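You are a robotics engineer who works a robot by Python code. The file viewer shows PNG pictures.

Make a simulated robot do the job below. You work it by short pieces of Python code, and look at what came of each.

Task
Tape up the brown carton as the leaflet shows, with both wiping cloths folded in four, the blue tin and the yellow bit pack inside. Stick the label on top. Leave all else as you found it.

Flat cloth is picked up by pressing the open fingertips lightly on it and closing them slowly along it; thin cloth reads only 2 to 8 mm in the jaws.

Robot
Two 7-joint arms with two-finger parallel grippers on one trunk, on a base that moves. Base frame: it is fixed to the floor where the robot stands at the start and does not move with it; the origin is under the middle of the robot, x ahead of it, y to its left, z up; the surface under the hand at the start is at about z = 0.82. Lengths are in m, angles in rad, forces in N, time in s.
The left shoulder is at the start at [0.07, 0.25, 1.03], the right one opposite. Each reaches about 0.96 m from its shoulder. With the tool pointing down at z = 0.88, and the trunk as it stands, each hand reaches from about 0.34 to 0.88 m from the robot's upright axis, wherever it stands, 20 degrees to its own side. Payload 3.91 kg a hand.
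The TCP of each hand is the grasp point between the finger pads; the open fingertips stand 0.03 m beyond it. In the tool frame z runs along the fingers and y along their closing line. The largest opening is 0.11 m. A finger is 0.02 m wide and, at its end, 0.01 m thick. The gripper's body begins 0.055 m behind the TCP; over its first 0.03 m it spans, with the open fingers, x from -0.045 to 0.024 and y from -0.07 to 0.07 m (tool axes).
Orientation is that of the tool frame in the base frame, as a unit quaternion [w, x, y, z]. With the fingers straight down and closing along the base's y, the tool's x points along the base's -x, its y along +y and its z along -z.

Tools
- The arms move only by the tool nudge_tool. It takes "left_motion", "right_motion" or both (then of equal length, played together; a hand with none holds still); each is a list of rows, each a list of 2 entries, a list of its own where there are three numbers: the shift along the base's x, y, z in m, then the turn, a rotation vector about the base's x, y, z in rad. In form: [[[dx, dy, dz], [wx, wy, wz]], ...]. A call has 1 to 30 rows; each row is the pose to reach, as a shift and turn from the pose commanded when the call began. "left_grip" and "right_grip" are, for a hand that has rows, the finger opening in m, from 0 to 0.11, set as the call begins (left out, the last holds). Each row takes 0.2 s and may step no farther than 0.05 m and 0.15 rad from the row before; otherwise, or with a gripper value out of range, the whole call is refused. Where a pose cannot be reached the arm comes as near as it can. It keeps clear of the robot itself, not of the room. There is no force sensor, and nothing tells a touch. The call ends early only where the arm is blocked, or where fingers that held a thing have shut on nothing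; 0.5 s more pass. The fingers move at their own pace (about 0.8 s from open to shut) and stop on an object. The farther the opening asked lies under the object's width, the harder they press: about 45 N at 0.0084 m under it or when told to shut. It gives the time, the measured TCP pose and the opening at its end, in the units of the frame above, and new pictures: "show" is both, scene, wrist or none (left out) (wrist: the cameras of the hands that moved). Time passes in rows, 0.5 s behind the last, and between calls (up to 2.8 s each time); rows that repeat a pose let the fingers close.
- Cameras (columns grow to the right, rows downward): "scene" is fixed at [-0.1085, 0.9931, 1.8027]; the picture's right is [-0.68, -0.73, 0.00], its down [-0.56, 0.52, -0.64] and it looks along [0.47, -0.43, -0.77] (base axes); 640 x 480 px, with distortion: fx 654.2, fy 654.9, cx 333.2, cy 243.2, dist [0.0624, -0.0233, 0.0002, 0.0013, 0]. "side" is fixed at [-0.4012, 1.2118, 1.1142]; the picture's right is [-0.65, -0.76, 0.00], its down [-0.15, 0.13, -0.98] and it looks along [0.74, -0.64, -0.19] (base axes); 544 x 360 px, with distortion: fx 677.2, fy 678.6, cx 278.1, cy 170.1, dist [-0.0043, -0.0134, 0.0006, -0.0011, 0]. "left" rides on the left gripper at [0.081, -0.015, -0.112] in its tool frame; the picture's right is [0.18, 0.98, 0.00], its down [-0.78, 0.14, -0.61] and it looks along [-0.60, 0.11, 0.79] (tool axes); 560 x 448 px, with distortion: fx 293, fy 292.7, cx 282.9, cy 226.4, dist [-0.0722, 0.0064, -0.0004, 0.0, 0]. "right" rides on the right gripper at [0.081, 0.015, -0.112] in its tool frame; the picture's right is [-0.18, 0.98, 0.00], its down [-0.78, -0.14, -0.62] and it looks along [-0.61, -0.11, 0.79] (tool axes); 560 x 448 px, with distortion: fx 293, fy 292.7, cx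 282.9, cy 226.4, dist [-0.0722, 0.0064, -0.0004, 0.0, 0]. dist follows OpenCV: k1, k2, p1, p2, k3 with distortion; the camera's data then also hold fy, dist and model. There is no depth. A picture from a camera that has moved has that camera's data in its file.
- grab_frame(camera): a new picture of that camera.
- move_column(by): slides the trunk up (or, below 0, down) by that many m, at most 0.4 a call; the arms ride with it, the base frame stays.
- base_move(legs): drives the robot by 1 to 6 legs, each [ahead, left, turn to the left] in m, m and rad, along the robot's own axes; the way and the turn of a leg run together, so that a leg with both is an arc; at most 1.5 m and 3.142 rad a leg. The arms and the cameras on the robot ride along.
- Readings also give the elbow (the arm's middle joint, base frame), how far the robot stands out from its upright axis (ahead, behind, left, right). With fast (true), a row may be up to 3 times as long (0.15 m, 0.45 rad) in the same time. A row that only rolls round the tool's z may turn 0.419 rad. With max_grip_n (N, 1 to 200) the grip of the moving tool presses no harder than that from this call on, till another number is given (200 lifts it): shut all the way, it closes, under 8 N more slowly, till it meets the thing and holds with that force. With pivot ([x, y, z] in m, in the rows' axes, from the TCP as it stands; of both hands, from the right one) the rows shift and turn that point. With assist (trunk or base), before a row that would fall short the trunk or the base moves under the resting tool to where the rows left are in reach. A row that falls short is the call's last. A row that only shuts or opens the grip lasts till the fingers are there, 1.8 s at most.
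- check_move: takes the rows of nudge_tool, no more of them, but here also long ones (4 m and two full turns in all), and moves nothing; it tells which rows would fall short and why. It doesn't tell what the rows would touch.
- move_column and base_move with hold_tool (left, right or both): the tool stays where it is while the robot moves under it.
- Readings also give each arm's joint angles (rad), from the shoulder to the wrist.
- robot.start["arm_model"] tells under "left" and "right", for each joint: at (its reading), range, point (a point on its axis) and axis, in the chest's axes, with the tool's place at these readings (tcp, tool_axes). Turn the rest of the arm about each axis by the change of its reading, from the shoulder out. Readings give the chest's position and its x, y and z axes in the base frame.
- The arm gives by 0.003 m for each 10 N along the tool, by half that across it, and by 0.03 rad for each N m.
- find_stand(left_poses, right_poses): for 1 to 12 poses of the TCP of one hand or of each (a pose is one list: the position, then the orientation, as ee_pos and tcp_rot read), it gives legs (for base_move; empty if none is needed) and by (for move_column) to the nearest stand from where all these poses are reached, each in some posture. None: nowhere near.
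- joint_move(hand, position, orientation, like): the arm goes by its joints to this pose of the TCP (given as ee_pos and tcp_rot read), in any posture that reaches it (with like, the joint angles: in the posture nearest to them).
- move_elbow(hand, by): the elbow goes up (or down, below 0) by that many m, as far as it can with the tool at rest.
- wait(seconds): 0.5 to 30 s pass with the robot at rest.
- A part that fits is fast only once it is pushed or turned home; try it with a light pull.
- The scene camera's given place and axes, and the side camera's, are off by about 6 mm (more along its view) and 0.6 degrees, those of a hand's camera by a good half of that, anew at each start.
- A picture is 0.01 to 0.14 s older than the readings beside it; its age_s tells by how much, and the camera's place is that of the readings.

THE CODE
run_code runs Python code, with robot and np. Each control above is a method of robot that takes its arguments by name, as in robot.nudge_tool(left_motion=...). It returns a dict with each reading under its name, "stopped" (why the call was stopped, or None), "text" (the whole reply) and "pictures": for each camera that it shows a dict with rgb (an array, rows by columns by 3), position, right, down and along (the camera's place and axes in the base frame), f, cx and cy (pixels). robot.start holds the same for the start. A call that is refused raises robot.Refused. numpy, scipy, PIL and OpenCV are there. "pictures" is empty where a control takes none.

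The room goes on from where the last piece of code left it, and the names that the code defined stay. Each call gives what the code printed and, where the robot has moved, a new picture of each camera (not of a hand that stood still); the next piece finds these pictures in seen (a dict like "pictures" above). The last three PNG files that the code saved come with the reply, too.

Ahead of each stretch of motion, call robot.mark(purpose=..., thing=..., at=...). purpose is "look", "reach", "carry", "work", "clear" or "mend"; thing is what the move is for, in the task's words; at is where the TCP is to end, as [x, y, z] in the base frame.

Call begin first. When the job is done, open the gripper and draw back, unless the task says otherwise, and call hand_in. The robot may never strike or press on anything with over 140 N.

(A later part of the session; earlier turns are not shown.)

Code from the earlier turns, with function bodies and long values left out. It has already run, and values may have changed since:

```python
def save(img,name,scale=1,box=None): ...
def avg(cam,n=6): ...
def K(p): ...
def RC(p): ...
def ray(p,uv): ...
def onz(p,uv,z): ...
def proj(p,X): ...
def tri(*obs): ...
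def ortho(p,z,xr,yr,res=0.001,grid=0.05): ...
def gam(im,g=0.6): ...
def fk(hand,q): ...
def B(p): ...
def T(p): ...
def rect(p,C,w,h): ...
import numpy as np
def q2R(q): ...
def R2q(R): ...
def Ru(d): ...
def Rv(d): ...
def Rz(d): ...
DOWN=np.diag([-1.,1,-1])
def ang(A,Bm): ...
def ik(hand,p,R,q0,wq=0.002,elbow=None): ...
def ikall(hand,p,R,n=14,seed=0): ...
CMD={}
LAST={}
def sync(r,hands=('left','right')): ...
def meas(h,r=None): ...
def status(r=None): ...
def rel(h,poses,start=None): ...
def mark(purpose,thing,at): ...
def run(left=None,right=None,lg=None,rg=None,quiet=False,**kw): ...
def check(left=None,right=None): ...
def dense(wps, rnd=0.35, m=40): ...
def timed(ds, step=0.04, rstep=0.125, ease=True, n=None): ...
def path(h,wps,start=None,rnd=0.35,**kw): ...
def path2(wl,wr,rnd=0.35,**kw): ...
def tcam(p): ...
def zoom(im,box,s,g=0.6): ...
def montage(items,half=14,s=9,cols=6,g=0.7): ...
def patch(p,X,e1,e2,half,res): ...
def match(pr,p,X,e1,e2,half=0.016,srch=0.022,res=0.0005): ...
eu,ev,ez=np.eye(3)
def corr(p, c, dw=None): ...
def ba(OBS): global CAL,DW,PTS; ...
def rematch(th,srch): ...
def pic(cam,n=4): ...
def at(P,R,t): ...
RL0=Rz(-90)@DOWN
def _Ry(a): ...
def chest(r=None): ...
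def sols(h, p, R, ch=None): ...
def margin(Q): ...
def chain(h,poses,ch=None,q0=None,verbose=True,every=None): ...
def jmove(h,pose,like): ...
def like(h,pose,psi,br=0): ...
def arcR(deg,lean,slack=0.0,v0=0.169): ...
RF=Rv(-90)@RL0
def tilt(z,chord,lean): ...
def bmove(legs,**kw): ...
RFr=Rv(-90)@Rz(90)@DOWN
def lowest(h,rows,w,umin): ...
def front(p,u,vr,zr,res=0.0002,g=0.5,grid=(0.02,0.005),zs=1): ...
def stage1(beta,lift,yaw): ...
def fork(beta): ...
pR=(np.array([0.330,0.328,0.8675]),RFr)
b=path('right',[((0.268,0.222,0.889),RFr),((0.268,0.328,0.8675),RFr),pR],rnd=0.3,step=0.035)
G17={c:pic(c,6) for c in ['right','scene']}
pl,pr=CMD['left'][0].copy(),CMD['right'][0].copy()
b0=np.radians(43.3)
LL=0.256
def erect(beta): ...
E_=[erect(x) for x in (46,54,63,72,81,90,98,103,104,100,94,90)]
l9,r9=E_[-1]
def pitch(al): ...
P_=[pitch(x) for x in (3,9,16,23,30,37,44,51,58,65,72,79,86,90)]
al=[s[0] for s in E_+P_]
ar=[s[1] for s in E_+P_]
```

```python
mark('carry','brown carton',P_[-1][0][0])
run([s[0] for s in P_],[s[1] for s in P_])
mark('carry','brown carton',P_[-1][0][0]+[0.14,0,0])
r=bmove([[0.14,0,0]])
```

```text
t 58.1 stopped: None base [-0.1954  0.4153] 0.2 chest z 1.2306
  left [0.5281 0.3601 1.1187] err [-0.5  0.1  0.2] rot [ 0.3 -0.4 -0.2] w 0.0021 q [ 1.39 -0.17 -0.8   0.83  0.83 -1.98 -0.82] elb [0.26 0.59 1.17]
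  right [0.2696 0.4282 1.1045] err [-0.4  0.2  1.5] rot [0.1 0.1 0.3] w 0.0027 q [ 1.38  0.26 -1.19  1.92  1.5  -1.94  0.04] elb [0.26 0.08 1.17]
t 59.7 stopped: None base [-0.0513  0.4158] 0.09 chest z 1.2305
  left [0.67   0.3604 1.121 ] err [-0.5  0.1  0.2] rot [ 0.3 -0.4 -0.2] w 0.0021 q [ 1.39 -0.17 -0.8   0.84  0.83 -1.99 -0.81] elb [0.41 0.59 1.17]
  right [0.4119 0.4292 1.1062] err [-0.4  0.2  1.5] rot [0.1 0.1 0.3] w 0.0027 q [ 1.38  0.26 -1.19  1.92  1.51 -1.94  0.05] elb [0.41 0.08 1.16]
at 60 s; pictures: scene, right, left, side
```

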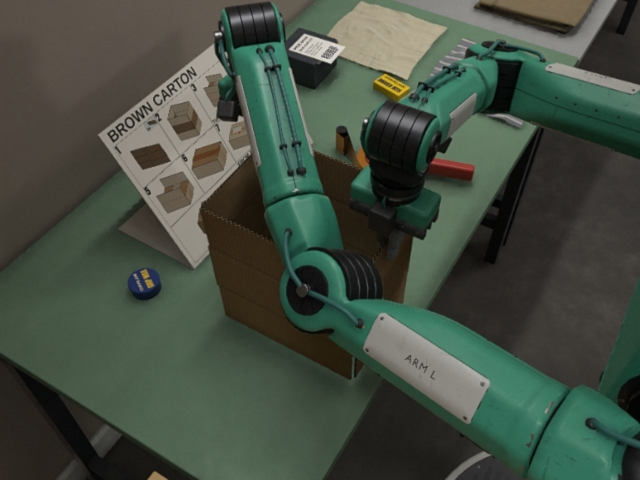

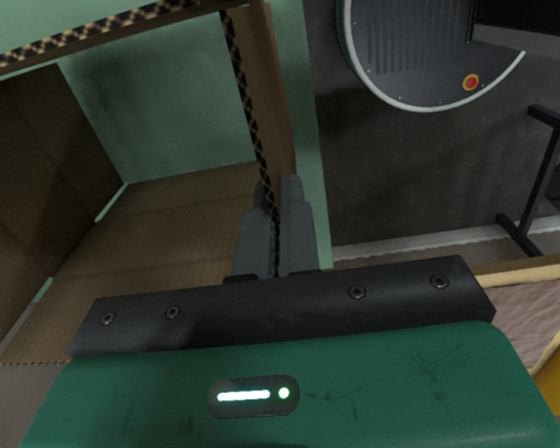

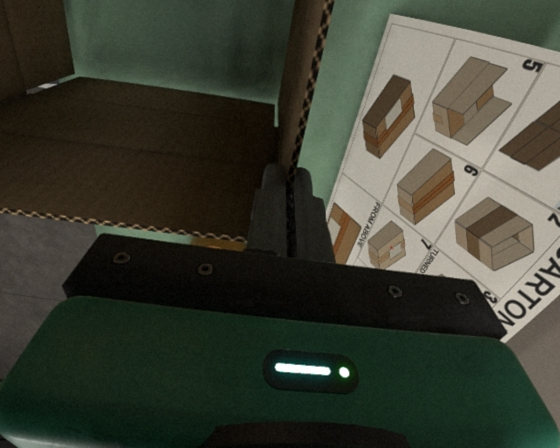

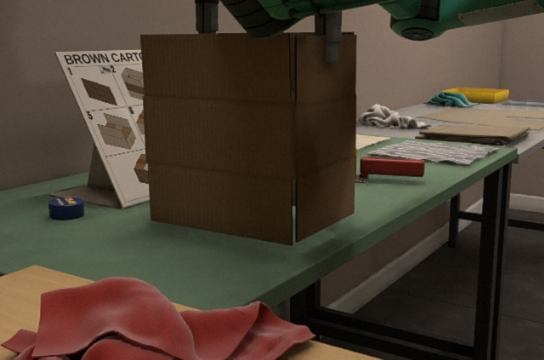

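```python
def elbow(h,by):
    r=robot.move_elbow(hand=h,by=by);LAST['r']=r;status(r);return r
G18={c:pic(c,6) for c in ['right','left','scene','side']}
print('top/bottom near-left corner',tri((G18['side'],(292.5,246)),(G18['scene'],(352,379))),'far-left bottom',tri((G18['side'],(150,220.5)),(G18['scene'],(225,316))),'far-left top',tri((G18['side'],(140,34.5)),(G18['scene'],(201,208))))
mark('carry','brown carton',CMD['left'][0]-[0,0,0.015])
elbow('left',0.13)
```

```text
top/bottom near-left corner (array([0.4124, 0.5161, 0.8317]), [0.0006, 0.0006]) far-left bottom (array([0.6651, 0.5251, 0.8321]), [0.0, 0.0]) far-left top (array([0.6656, 0.5283, 1.1131]), [0.0014, 0.0014])
t 61.5 stopped: None base [-0.051   0.4157] 0.09 chest z 1.2305
  left [0.6722 0.3608 1.1193] err [ 1.7  0.5 -1.5] rot [ 0.3 -0.5 -0.5] w 0.0021 q [ 1.78 -0.04 -1.75  0.84  1.83 -1.56 -0.71] elb [0.41 0.63 1.31]
  right [0.4147 0.4291 1.1066] err [2.4 0.1 1.9] rot [ 0.1 -0.2  0.3] w 0.0027 q [ 1.38  0.26 -1.19  1.92  1.5  -1.94  0.05] elb [0.41 0.08 1.16]
at 61 s; pictures: scene, side
```

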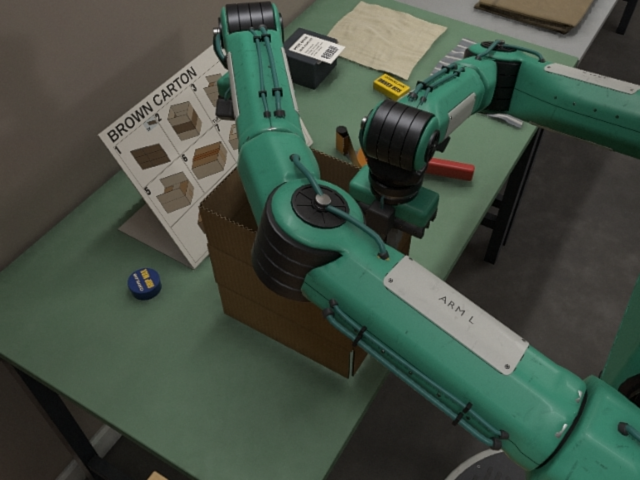

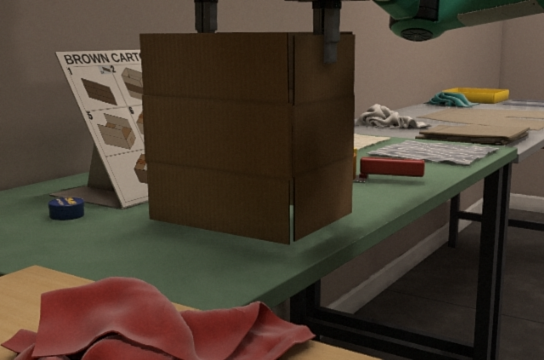

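```python
CMD['left']=(meas('left')[0]+[0.0005,0,0],CMD['left'][1]);CMD['right']=(meas('right')[0]+[0.0004,0,-0.0015],CMD['right'][1])
pl,pr=CMD['left'][0].copy(),CMD['right'][0].copy();RLd,RRd=CMD['left'][1],CMD['right'][1]
mark('carry','brown carton',pl+[0,-0.007,-0.0135])
a,b=path2([(pl+[0,-0.008,-0.013],RLd)],[(pr+[0,0,-0.0135],RRd)],n=3)
run(a,b,quiet=True)
run([CMD['left']],None,lg=0.03)
G19={c:pic(c,6) for c in ['right','left','scene','side']}
save(np.hstack([ortho(G19['right'],1.099,(0.36,0.72),(0.28,0.58),0.0005),ortho(G19['left'],1.099,(0.36,0.72),(0.28,0.58),0.0005)]),'a.png')
```

```text
t 63.8 stopped: None base [-0.051   0.4157] 0.09 chest z 1.2298
  left [0.6722 0.3534 1.1066] err [-0.5  0.6  0.3] rot [ 0.5 -0.2 -0.4] w 0.03 q [ 1.76 -0.06 -1.75  0.82  1.82 -1.56 -0.71] elb [0.41 0.62 1.3 ]
  right [0.4146 0.4294 1.0928] err [-0.5  0.3  1.2] rot [0.3 0.  0.2] w 0.0027 q [ 1.44  0.28 -1.28  1.93  1.53 -1.84  0.05] elb [0.41 0.07 1.18]
at 64 s; pictures: scene, right, left, side, a.png
```

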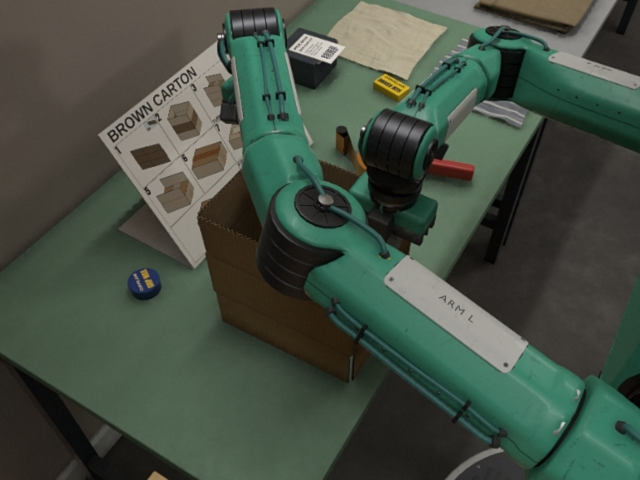

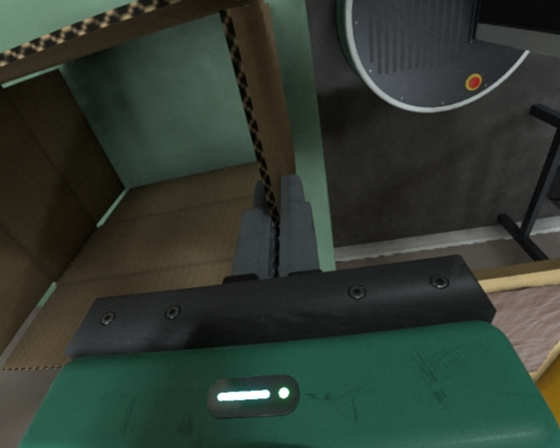

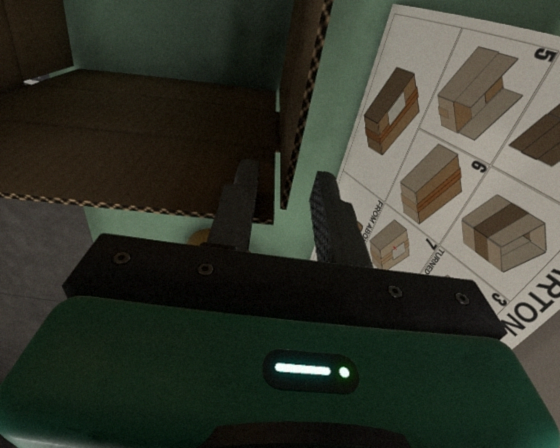

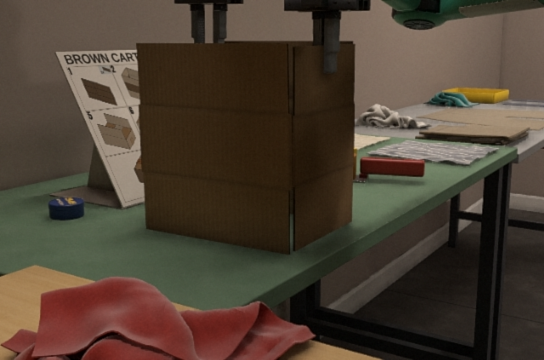

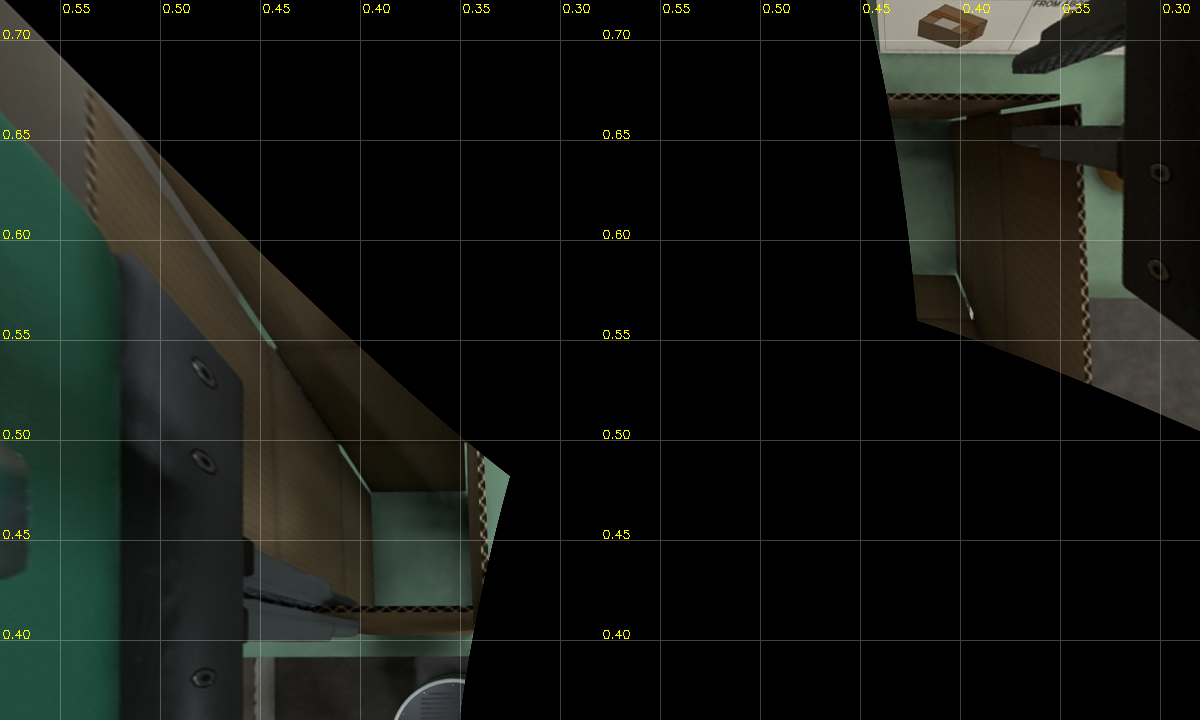

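```python
def tip_pose(P,n,R,w=0.0):
    # TCP pose whose fingertip block touches point P of a face with outer normal n
    cs=np.array([(sx*0.007,sy*(w/2+0.0065),0.026) for sx in(-1,1) for sy in(-1,1)])@R.T
    d=cs@n;lat=cs.mean(0)+n*(d.min()-d.mean())
    return (np.array(P,float)+0.004*n-lat,R)
def flap_pose(H,inw,phi,r,R,w=0.0,t=0.0035):
    # H: point on the hinge, inw: level unit vector into the box, phi: fold from upright
    f=np.radians(phi);e=np.cos(f)*ez+np.sin(f)*inw;n=-np.cos(f)*inw+np.sin(f)*ez
    return tip_pose(np.array(H)+r*e+t*n,n,R,w)
Hf=np.array([0.6705,0.438,1.0065]);Hn=np.array([0.4165,0.430,1.0065])
RRd=Rz(90)@DOWN
def shortfold(Hf,Hn,phis):
    a=[];b=[]
    for ph in phis:
        s=np.clip(ph/90,0,1);r=0.072-0.017*s
        a.append(flap_pose(Hf,-eu,ph,r,Ru(10*s)@Rv(3*s)@RL0));b.append(flap_pose(Hn,eu,ph,r,Ru(-10*s)@Rv(-5-13*s)@RRd))
    return a,b
fa,fb=shortfold(Hf,Hn,[-5,0,6,16,30,45,60,75,88,98,104])
for p,q in zip(fa,fb): print(p[0],q[0],p[1][:,2].round(2),q[1][:,2].round(2))
upL=(np.array([0.674,0.42,1.137]),RL0);upR=(np.array([0.412,0.43,1.137]),RRd)
a1=path('left',[((0.672,0.362,1.137),RL0),upL],n=4);b1=path('right',[upR],n=4)
a2=[(np.array([0.688,0.436,1.136]),RL0),(np.array([0.694,0.438,1.12]),RL0)]+fa;b2=[(np.array([0.394,0.43,1.136]),Rv(-3)@RRd),(np.array([0.389,0.43,1.12]),Rv(-5)@RRd)]+fb
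check(a1+a2,b1+b2)
```

```text
[0.6907 0.438  1.103 ] [0.394  0.43   1.1029] [ 0.  0. -1.] [ 0.09  0.   -1.  ]
[0.6845 0.438  1.1045] [0.4003 0.43   1.1044] [ 0.  0. -1.] [ 0.09  0.   -1.  ]
[0.6771 0.4377 1.1044] [0.4075 0.4303 1.1043] [-0.    0.01 -1.  ] [ 0.1  -0.01 -0.99]
[0.665  0.4372 1.1026] [0.4192 0.4308 1.1023] [-0.01  0.03 -1.  ] [ 0.13 -0.03 -0.99]
[0.6493 0.4365 1.0965] [0.4344 0.4315 1.0959] [-0.02  0.06 -1.  ] [ 0.16 -0.06 -0.99]
[0.6351 0.4357 1.0861] [0.4481 0.4322 1.0849] [-0.03  0.09 -1.  ] [ 0.2  -0.09 -0.98]
[0.6245 0.435  1.0724] [0.4579 0.4329 1.0706] [-0.03  0.12 -0.99] [ 0.24 -0.11 -0.97]
[0.6183 0.4342 1.0567] [0.4631 0.4336 1.0545] [-0.04  0.14 -0.99] [ 0.27 -0.14 -0.95]
[0.6168 0.4336 1.0428] [0.4636 0.4342 1.0433] [-0.05  0.17 -0.98] [ 0.3  -0.16 -0.94]
[0.616  0.4335 1.0343] [0.4645 0.4343 1.0346] [-0.05  0.17 -0.98] [ 0.31 -0.17 -0.94]
[0.6159 0.4335 1.029 ] [0.4648 0.4343 1.0293] [-0.05  0.17 -0.98] [ 0.31 -0.17 -0.94]
every row is in reach
at 64 s; pictures: scene, side
```

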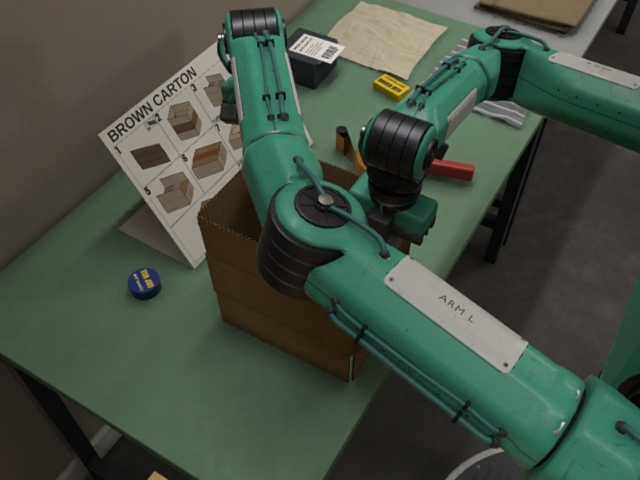

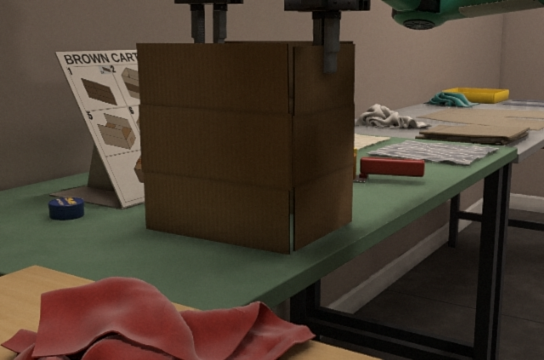

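```python
mark('clear','brown carton',upR[0])
run(None,[CMD['right']],rg=0.022,quiet=True)
mark('reach','brown carton',fa[0][0])
run(a1,b1,quiet=True)
mark('work','brown carton',fa[4][0])
run(a2[:7],b2[:7],lg=0.0,rg=0.0)
```

```text
t 68.3 stopped: None base [-0.051   0.4157] 0.09 chest z 1.2306
  left [0.6505 0.439  1.0974] err [1.3 2.5 0.9] rot [ 0.3 -0.7 -0.3] w 0.0 q [ 1.79  0.15 -1.81  1.12  1.82 -1.54 -0.65] elb [0.41 0.71 1.31]
  right [0.4309 0.4322 1.0967] err [-3.5  0.7  0.8] rot [-0.1  0.6  0.2] w 0.0 q [ 1.64  0.28 -1.5   1.93  1.52 -1.7   0.06] elb [0.41 0.07 1.26]
at 68 s; pictures: scene, right, left, side
```

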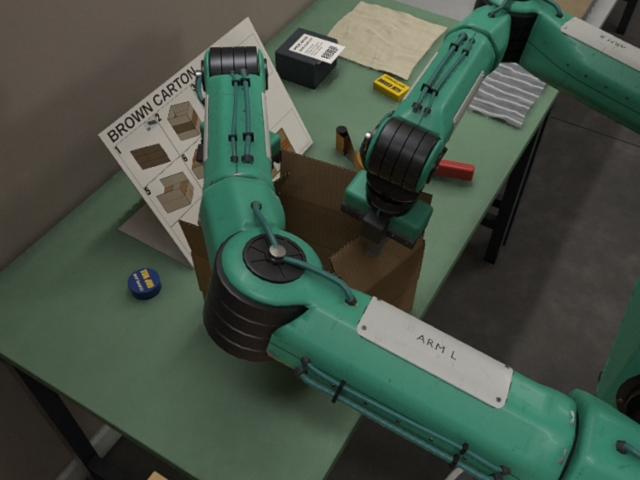

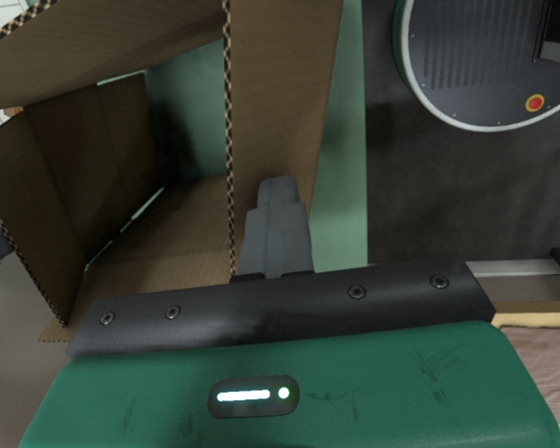

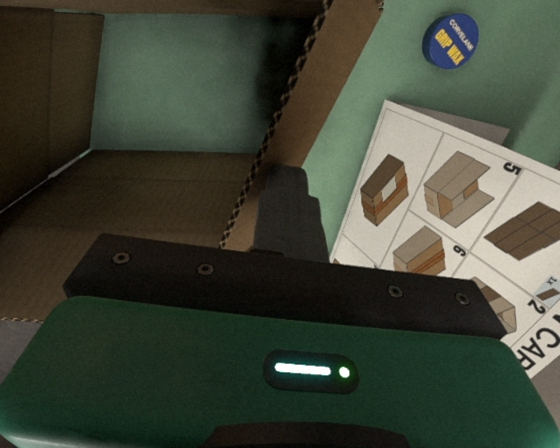

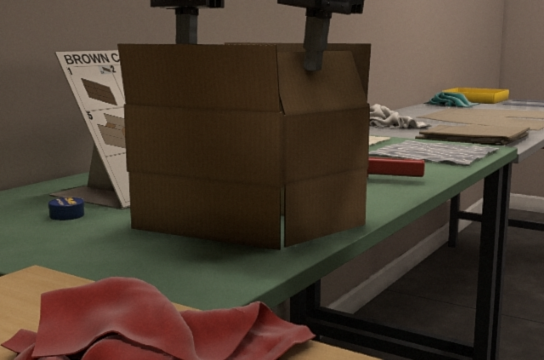

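```python
G20={c:pic(c,8) for c in ['right','left','scene','side']}
save(np.hstack([ortho(G20['right'],0.82,(0.34,0.74),(0.26,0.62),0.0005),ortho(G20['left'],0.82,(0.34,0.74),(0.26,0.62),0.0005)]),'a.png')
save(gam(G20['side']['rgb']),'b.png',4,(100,20,400,270))
save(np.hstack([gam(G20['right']['rgb'],0.5),gam(G20['left']['rgb'],0.5)]),'c.png',1.6)
for uv in [(131.5,228),(281,249),(285,247),(365,225)]: print(onz(G20['side'],uv,0.819))
for uv in [(118,44),(277,43.5),(371,44),(226,44)]: print(onz(G20['side'],uv,1.1))
```

```text
[0.6925 0.5379 0.819 ]
[0.4401 0.5027 0.819 ]
[0.4402 0.4919 0.819 ]
[0.3934 0.3287 0.819 ]
[0.673  0.5677 1.1   ]
[0.5046 0.4116 1.1   ]
[0.3623 0.3905 1.1   ]
[0.5365 0.4947 1.1   ]
at 68 s; pictures: a.png, b.png, c.png
```

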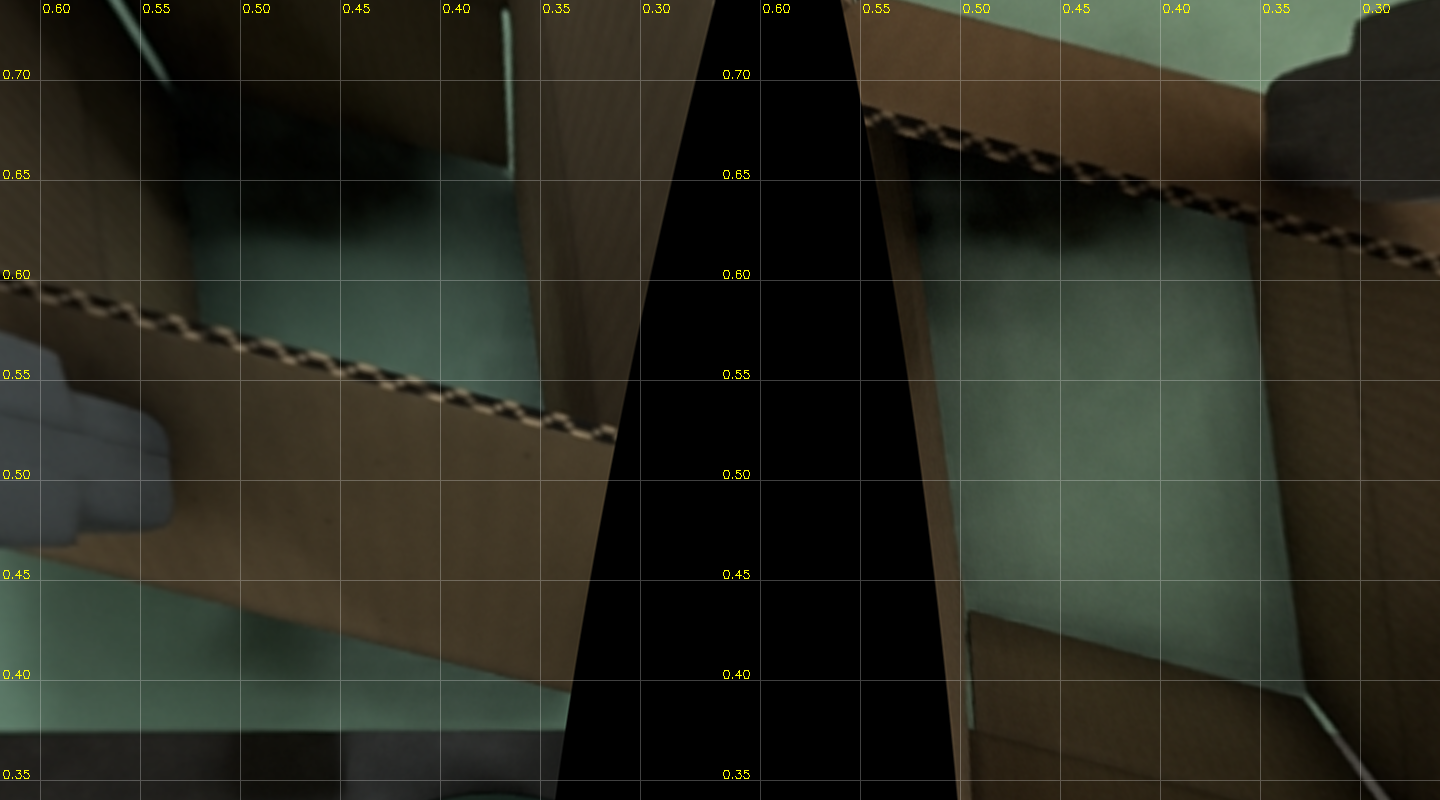

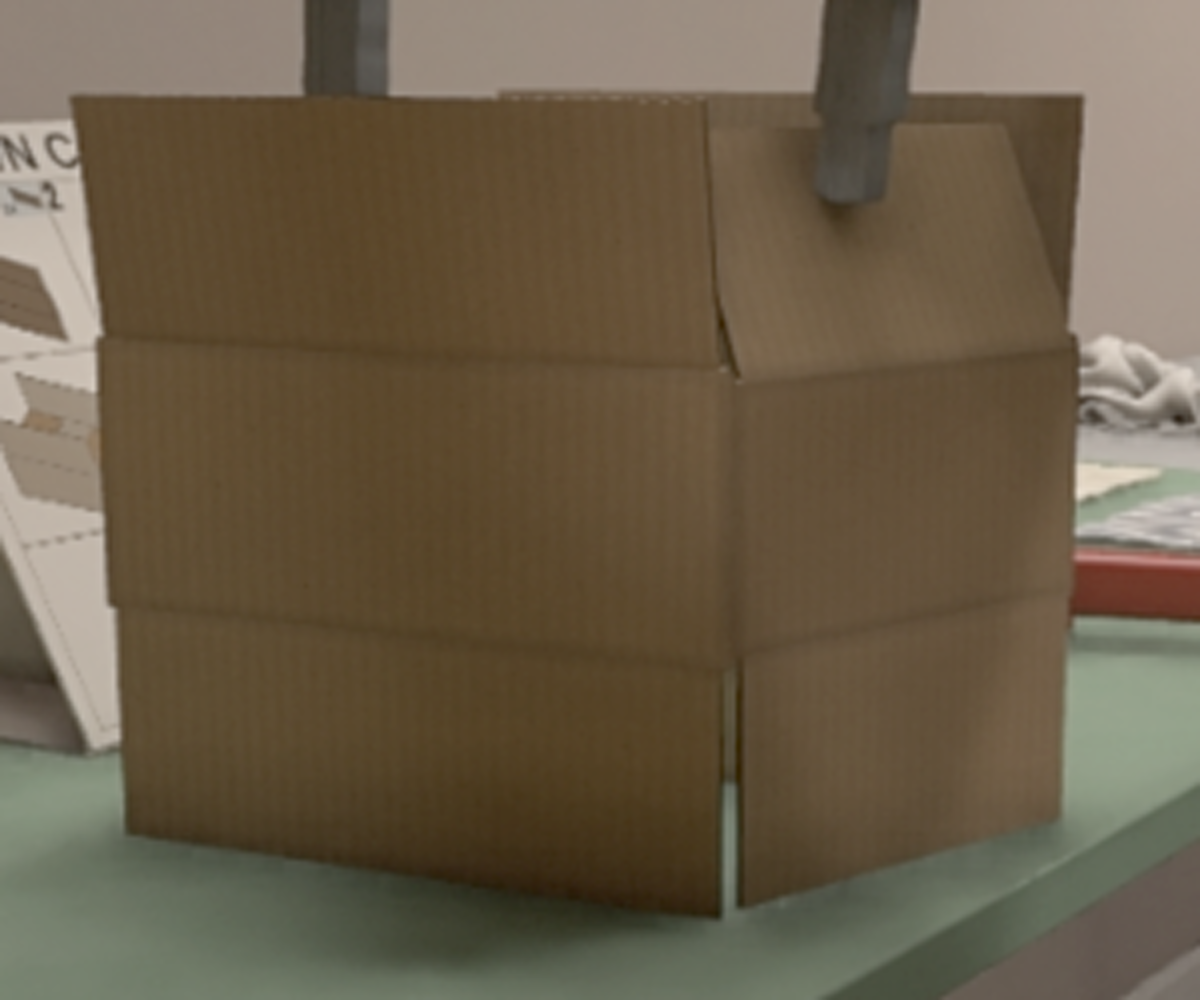

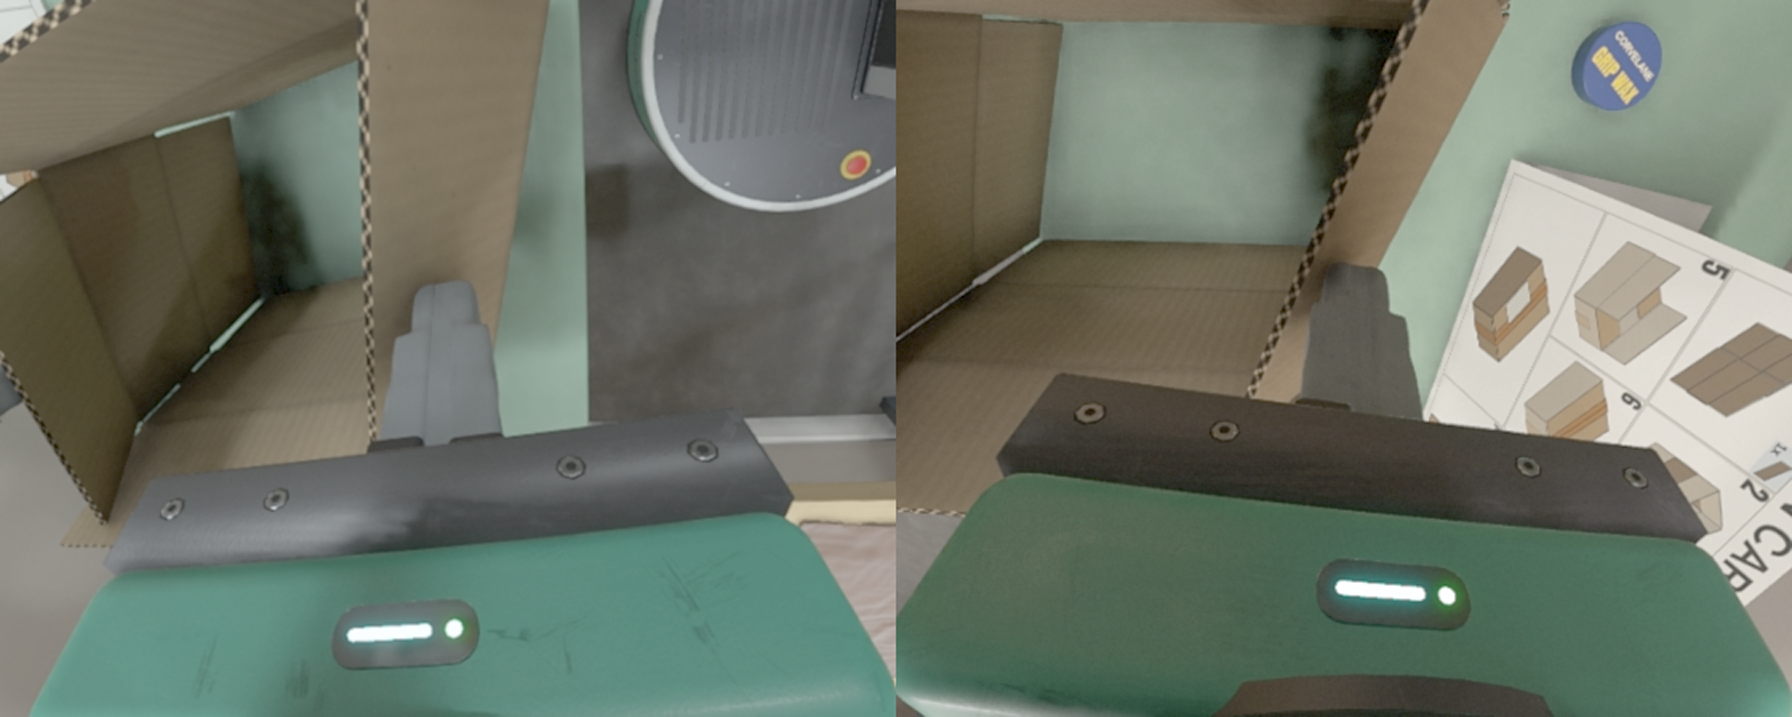

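```python
def cfg(s,ph):
    # s: 0 sheared as now, 1 square
    c=np.array([0.5428,0.4335,1.0065]);al=7.9*(1-s);ash=-14.5*(1-s)
    e=Rz(al)@eu;n=Rz(ash)@eu;t=Rz(ash)@ev
    k=np.clip((ph-26)/60,0,1);r=0.068-0.004*k
    A=flap_pose(c+0.127*e-0.020*t,-n,ph,r,Ru(3.3+k)@Rv(1+3*k)@RL0)
    Bq=flap_pose(c-0.127*e+0.022*t,n,ph,r,Ru(-3.3-k)@Rv(-9.3-10*k)@RRd)
    return A,Bq
print(cfg(0,26)[0][0],meas('left')[0],cfg(0,25)[1][0],meas('right')[0])
S_=[cfg(s,ph) for s,ph in [(0.15,30),(0.4,35),(0.7,42),(0.95,50),(1.0,58),(1,70),(1,82),(1,93),(1,101),(1,105)]]
for s in S_: print(s[0][0],s[1][0])
check([s[0] for s in S_],[s[1] for s in S_])
mark('work','brown carton',S_[4][0][0])
run([s[0] for s in S_[:5]],[s[1] for s in S_[:5]])
G21={c:pic(c,6) for c in ['right','left','side']}
save(np.hstack([ortho(G21['right'],0.82,(0.34,0.74),(0.26,0.62),0.0006),ortho(G21['left'],0.82,(0.34,0.74),(0.26,0.62),0.0006)]),'a.png')
```

```text
[0.6478 0.4343 1.0999] [0.6505 0.439  1.0974] [0.4338 0.4348 1.0997] [0.4309 0.4322 1.0967]
[0.644  0.4319 1.0981] [0.4386 0.4369 1.0974]
[0.6395 0.4269 1.0953] [0.4427 0.442  1.0944]
[0.6334 0.4199 1.0904] [0.4484 0.449  1.0893]
[0.6272 0.4132 1.0841] [0.4541 0.4557 1.0826]
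[0.621  0.4118 1.0767] [0.4599 0.4572 1.0748]
[0.6135 0.4117 1.0639] [0.4666 0.4573 1.0614]
[0.6091 0.4116 1.0497] [0.4699 0.4573 1.0491]
[0.6072 0.4116 1.0378] [0.4717 0.4573 1.0381]
[0.6069 0.4116 1.0297] [0.4722 0.4573 1.0298]
[0.6072 0.4116 1.0256] [0.472  0.4573 1.0257]
every row is in reach
t 69.7 stopped: None base [-0.0509  0.4158] 0.09 chest z 1.2306
  left [0.621  0.4132 1.0779] err [0.  1.4 1.2] rot [ 0.2 -0.9 -0.6] w 0.0 q [ 1.77  0.14 -1.8   1.19  1.82 -1.53 -0.56] elb [0.41 0.7  1.31]
  right [0.457  0.4583 1.076 ] err [-2.9  1.1  1.2] rot [-0.2  0.8  0. ] w 0.0 q [ 1.63  0.22 -1.55  1.86  1.4  -1.67  0.05] elb [0.41 0.1  1.25]
at 70 s; pictures: scene, right, left, side, a.png
```

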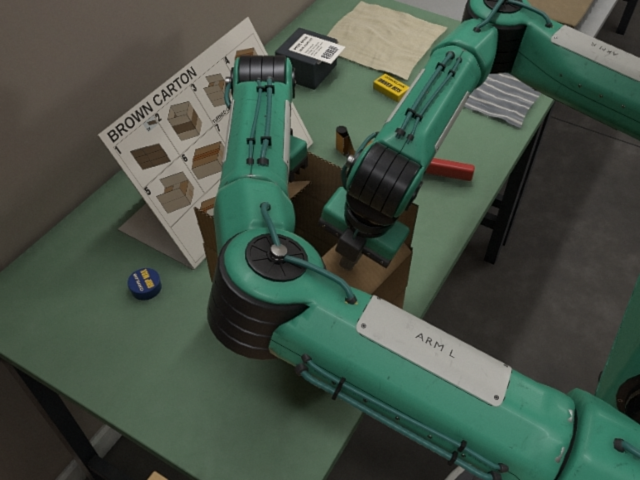

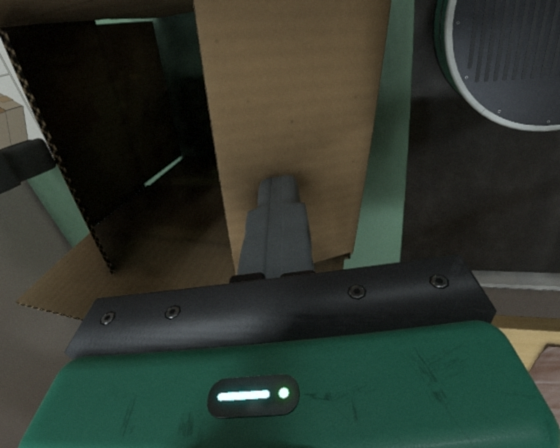

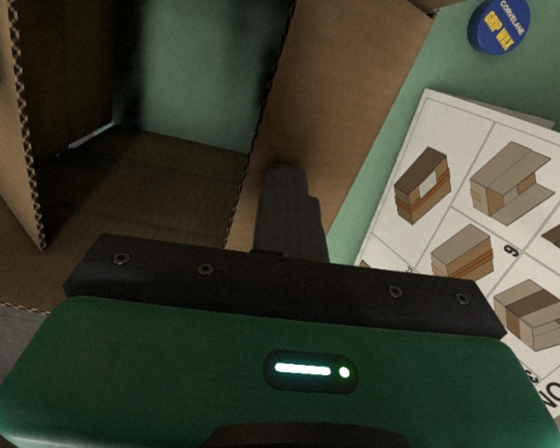

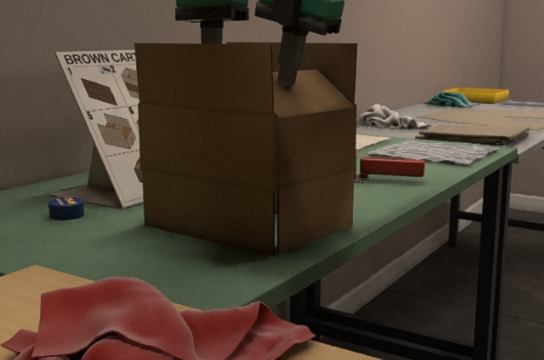

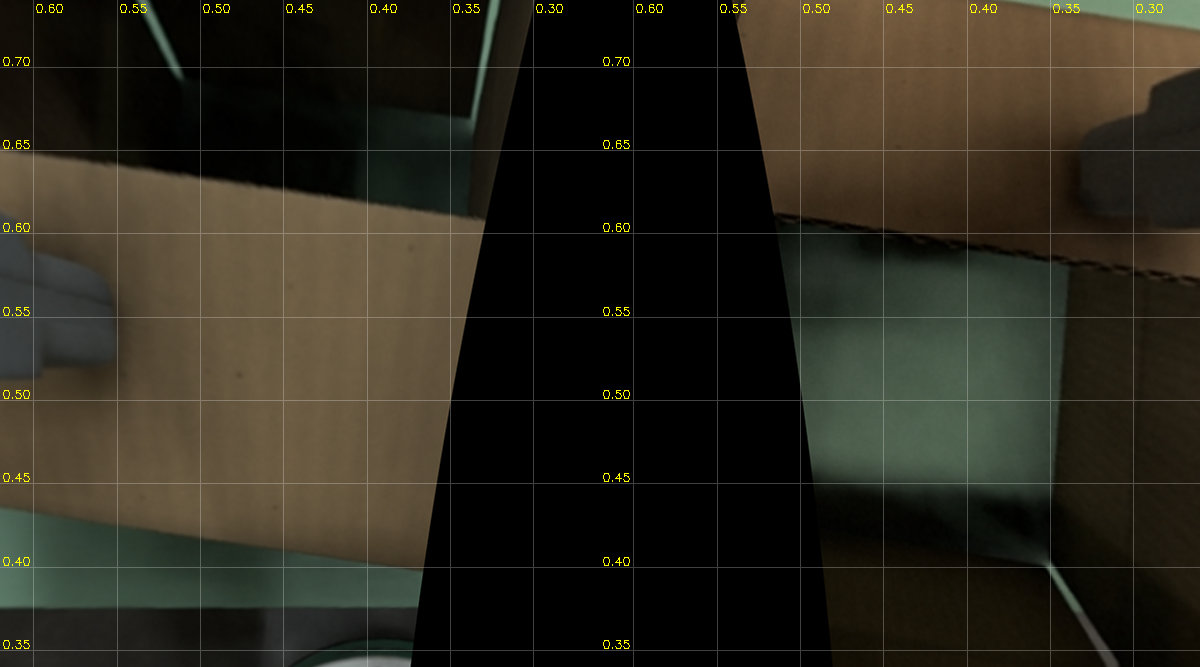

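```python
sh=[0.002,0.004,0.006,0.007,0.007]
a=[(s[0][0]+[0,d,0],s[0][1]) for s,d in zip(S_[5:],sh)];b=[(s[1][0]-[0,d,0],s[1][1]) for s,d in zip(S_[5:],sh)]
mark('work','brown carton',a[-1][0])
run(a,b)
```

```text
t 71.0 stopped: None base [-0.0509  0.4158] 0.09 chest z 1.2308
  left [0.6085 0.4191 1.0268] err [1.3 0.5 1.2] rot [-0.1 -0.4 -0.3] w 0.0 q [ 1.71  0.16 -1.83  1.24  1.8  -1.48 -0.53] elb [0.41 0.71 1.28]
  right [0.4718 0.4522 1.0259] err [-0.3  1.8  0.2] rot [0.2 0.1 0.6] w 0.0 q [ 1.59  0.23 -1.65  1.88  1.23 -1.59  0.08] elb [0.42 0.1  1.24]
at 71 s; pictures: scene, right, left, side
```

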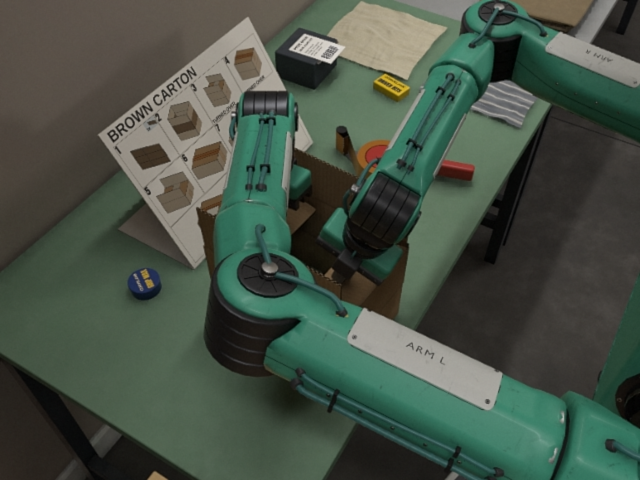

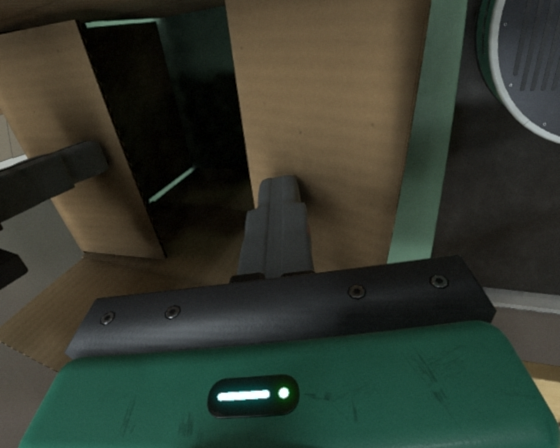

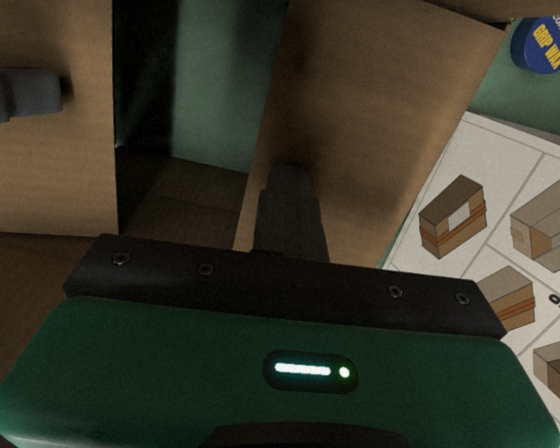

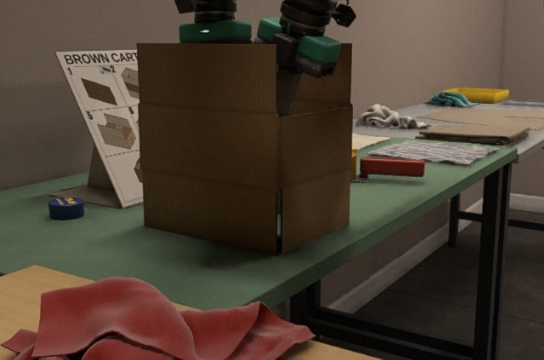

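```python
G22={c:pic(c,6) for c in ['right','left','side','scene']}
save(np.hstack([ortho(G22['right'],1.0,(0.38,0.72),(0.30,0.56),0.0004),ortho(G22['left'],1.0,(0.38,0.72),(0.30,0.56),0.0004)]),'a.png')
for uv in [(144.5,226),(276.5,254),(281,251),(349,229.5)]: print(onz(G22['side'],uv,0.819))
save(gam(G22['side']['rgb']),'b.png',4,(120,20,380,270))
```

```text
[0.6833 0.5188 0.819 ]
[0.4336 0.5246 0.819 ]
[0.4354 0.5102 0.819 ]
[0.4034 0.3648 0.819 ]
at 71 s; pictures: a.png, b.png
```

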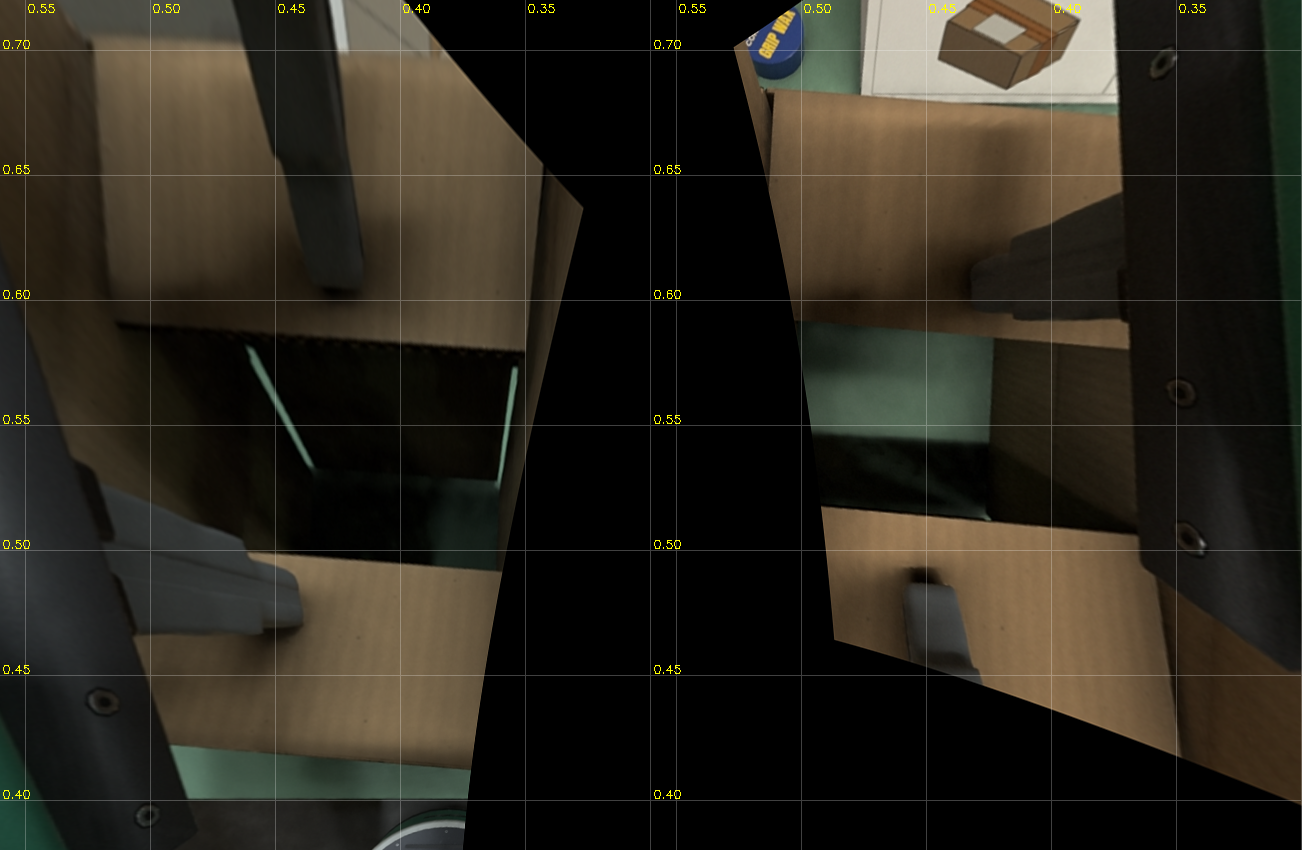

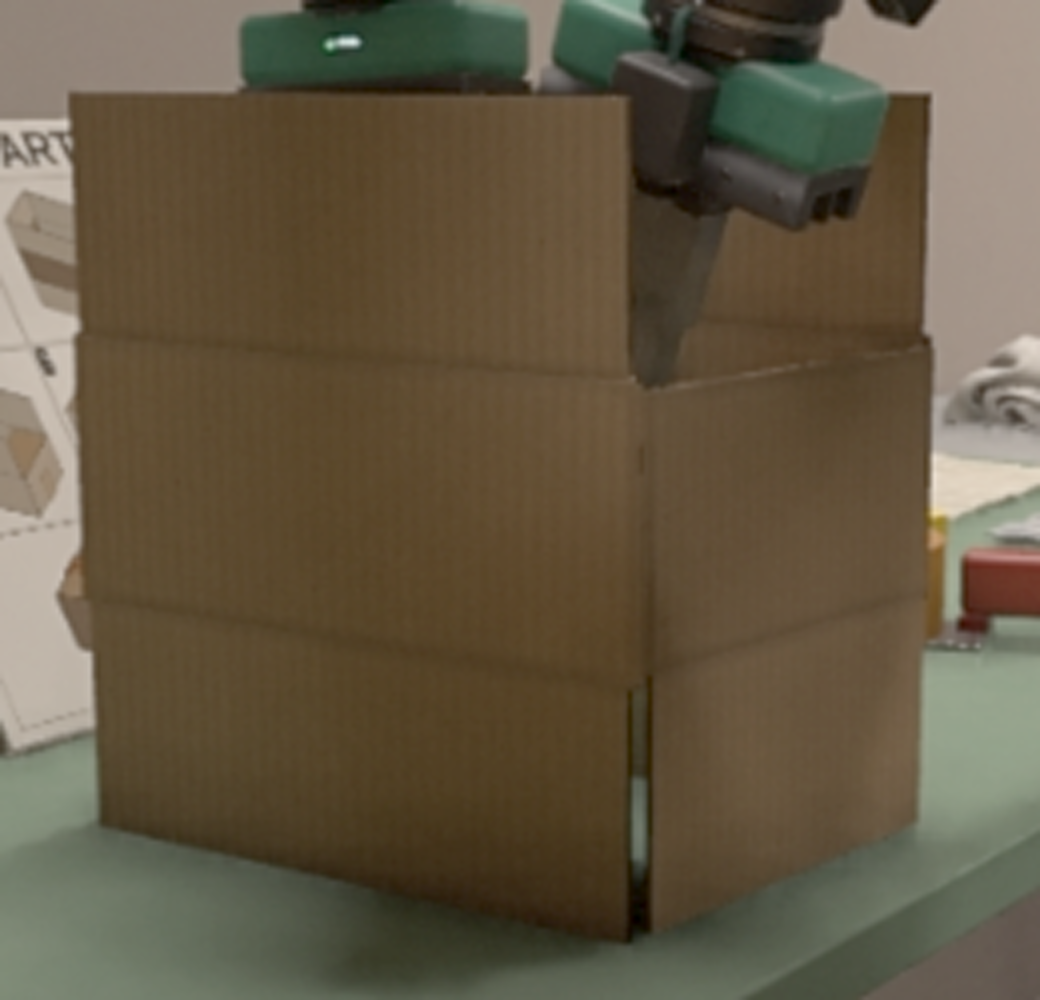

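```python
pl,Rl=CMD['left']
a=[(pl+[0.001,0,-0.005],Rl),(pl+[0.002,0,-0.010],Rl),(pl+[0.0025,0,-0.013],Rl)]
b=path('right',[((0.462,0.445,1.10),Ru(-2)@Rv(-15)@RRd),((0.465,0.42,1.155),Rv(-8)@RRd),((0.50,0.31,1.15),Ru(15)@RRd)])
check(a,b)
mark('reach','brown carton',b[-1][0])
run(a,b)
G23={c:pic(c,6) for c in ['right','left','side','scene']}
save(np.hstack([ortho(G23['right'],1.012,(0.38,0.72),(0.30,0.56),0.0004),ortho(G23['left'],1.012,(0.38,0.72),(0.30,0.56),0.0004)]),'a.png')
```

```text
every row is in reach
t 73.3 stopped: None base [-0.0509  0.4158] 0.09 chest z 1.2299
  left [0.6086 0.419  1.0147] err [-1.1  0.5  2.1] rot [ 0.3 -0.4 -0.4] w 0.0 q [ 1.7   0.15 -1.84  1.23  1.78 -1.48 -0.54] elb [0.41 0.71 1.27]
  right [0.4981 0.3094 1.1498] err [-1.9 -0.6 -0.2] rot [0.2 0.3 0.3] w 0.0 q [ 1.57  0.67 -1.29  1.86  1.75 -1.59 -0.35] elb [ 0.35 -0.07  1.24]
at 73 s; pictures: scene, right, left, side, a.png
```

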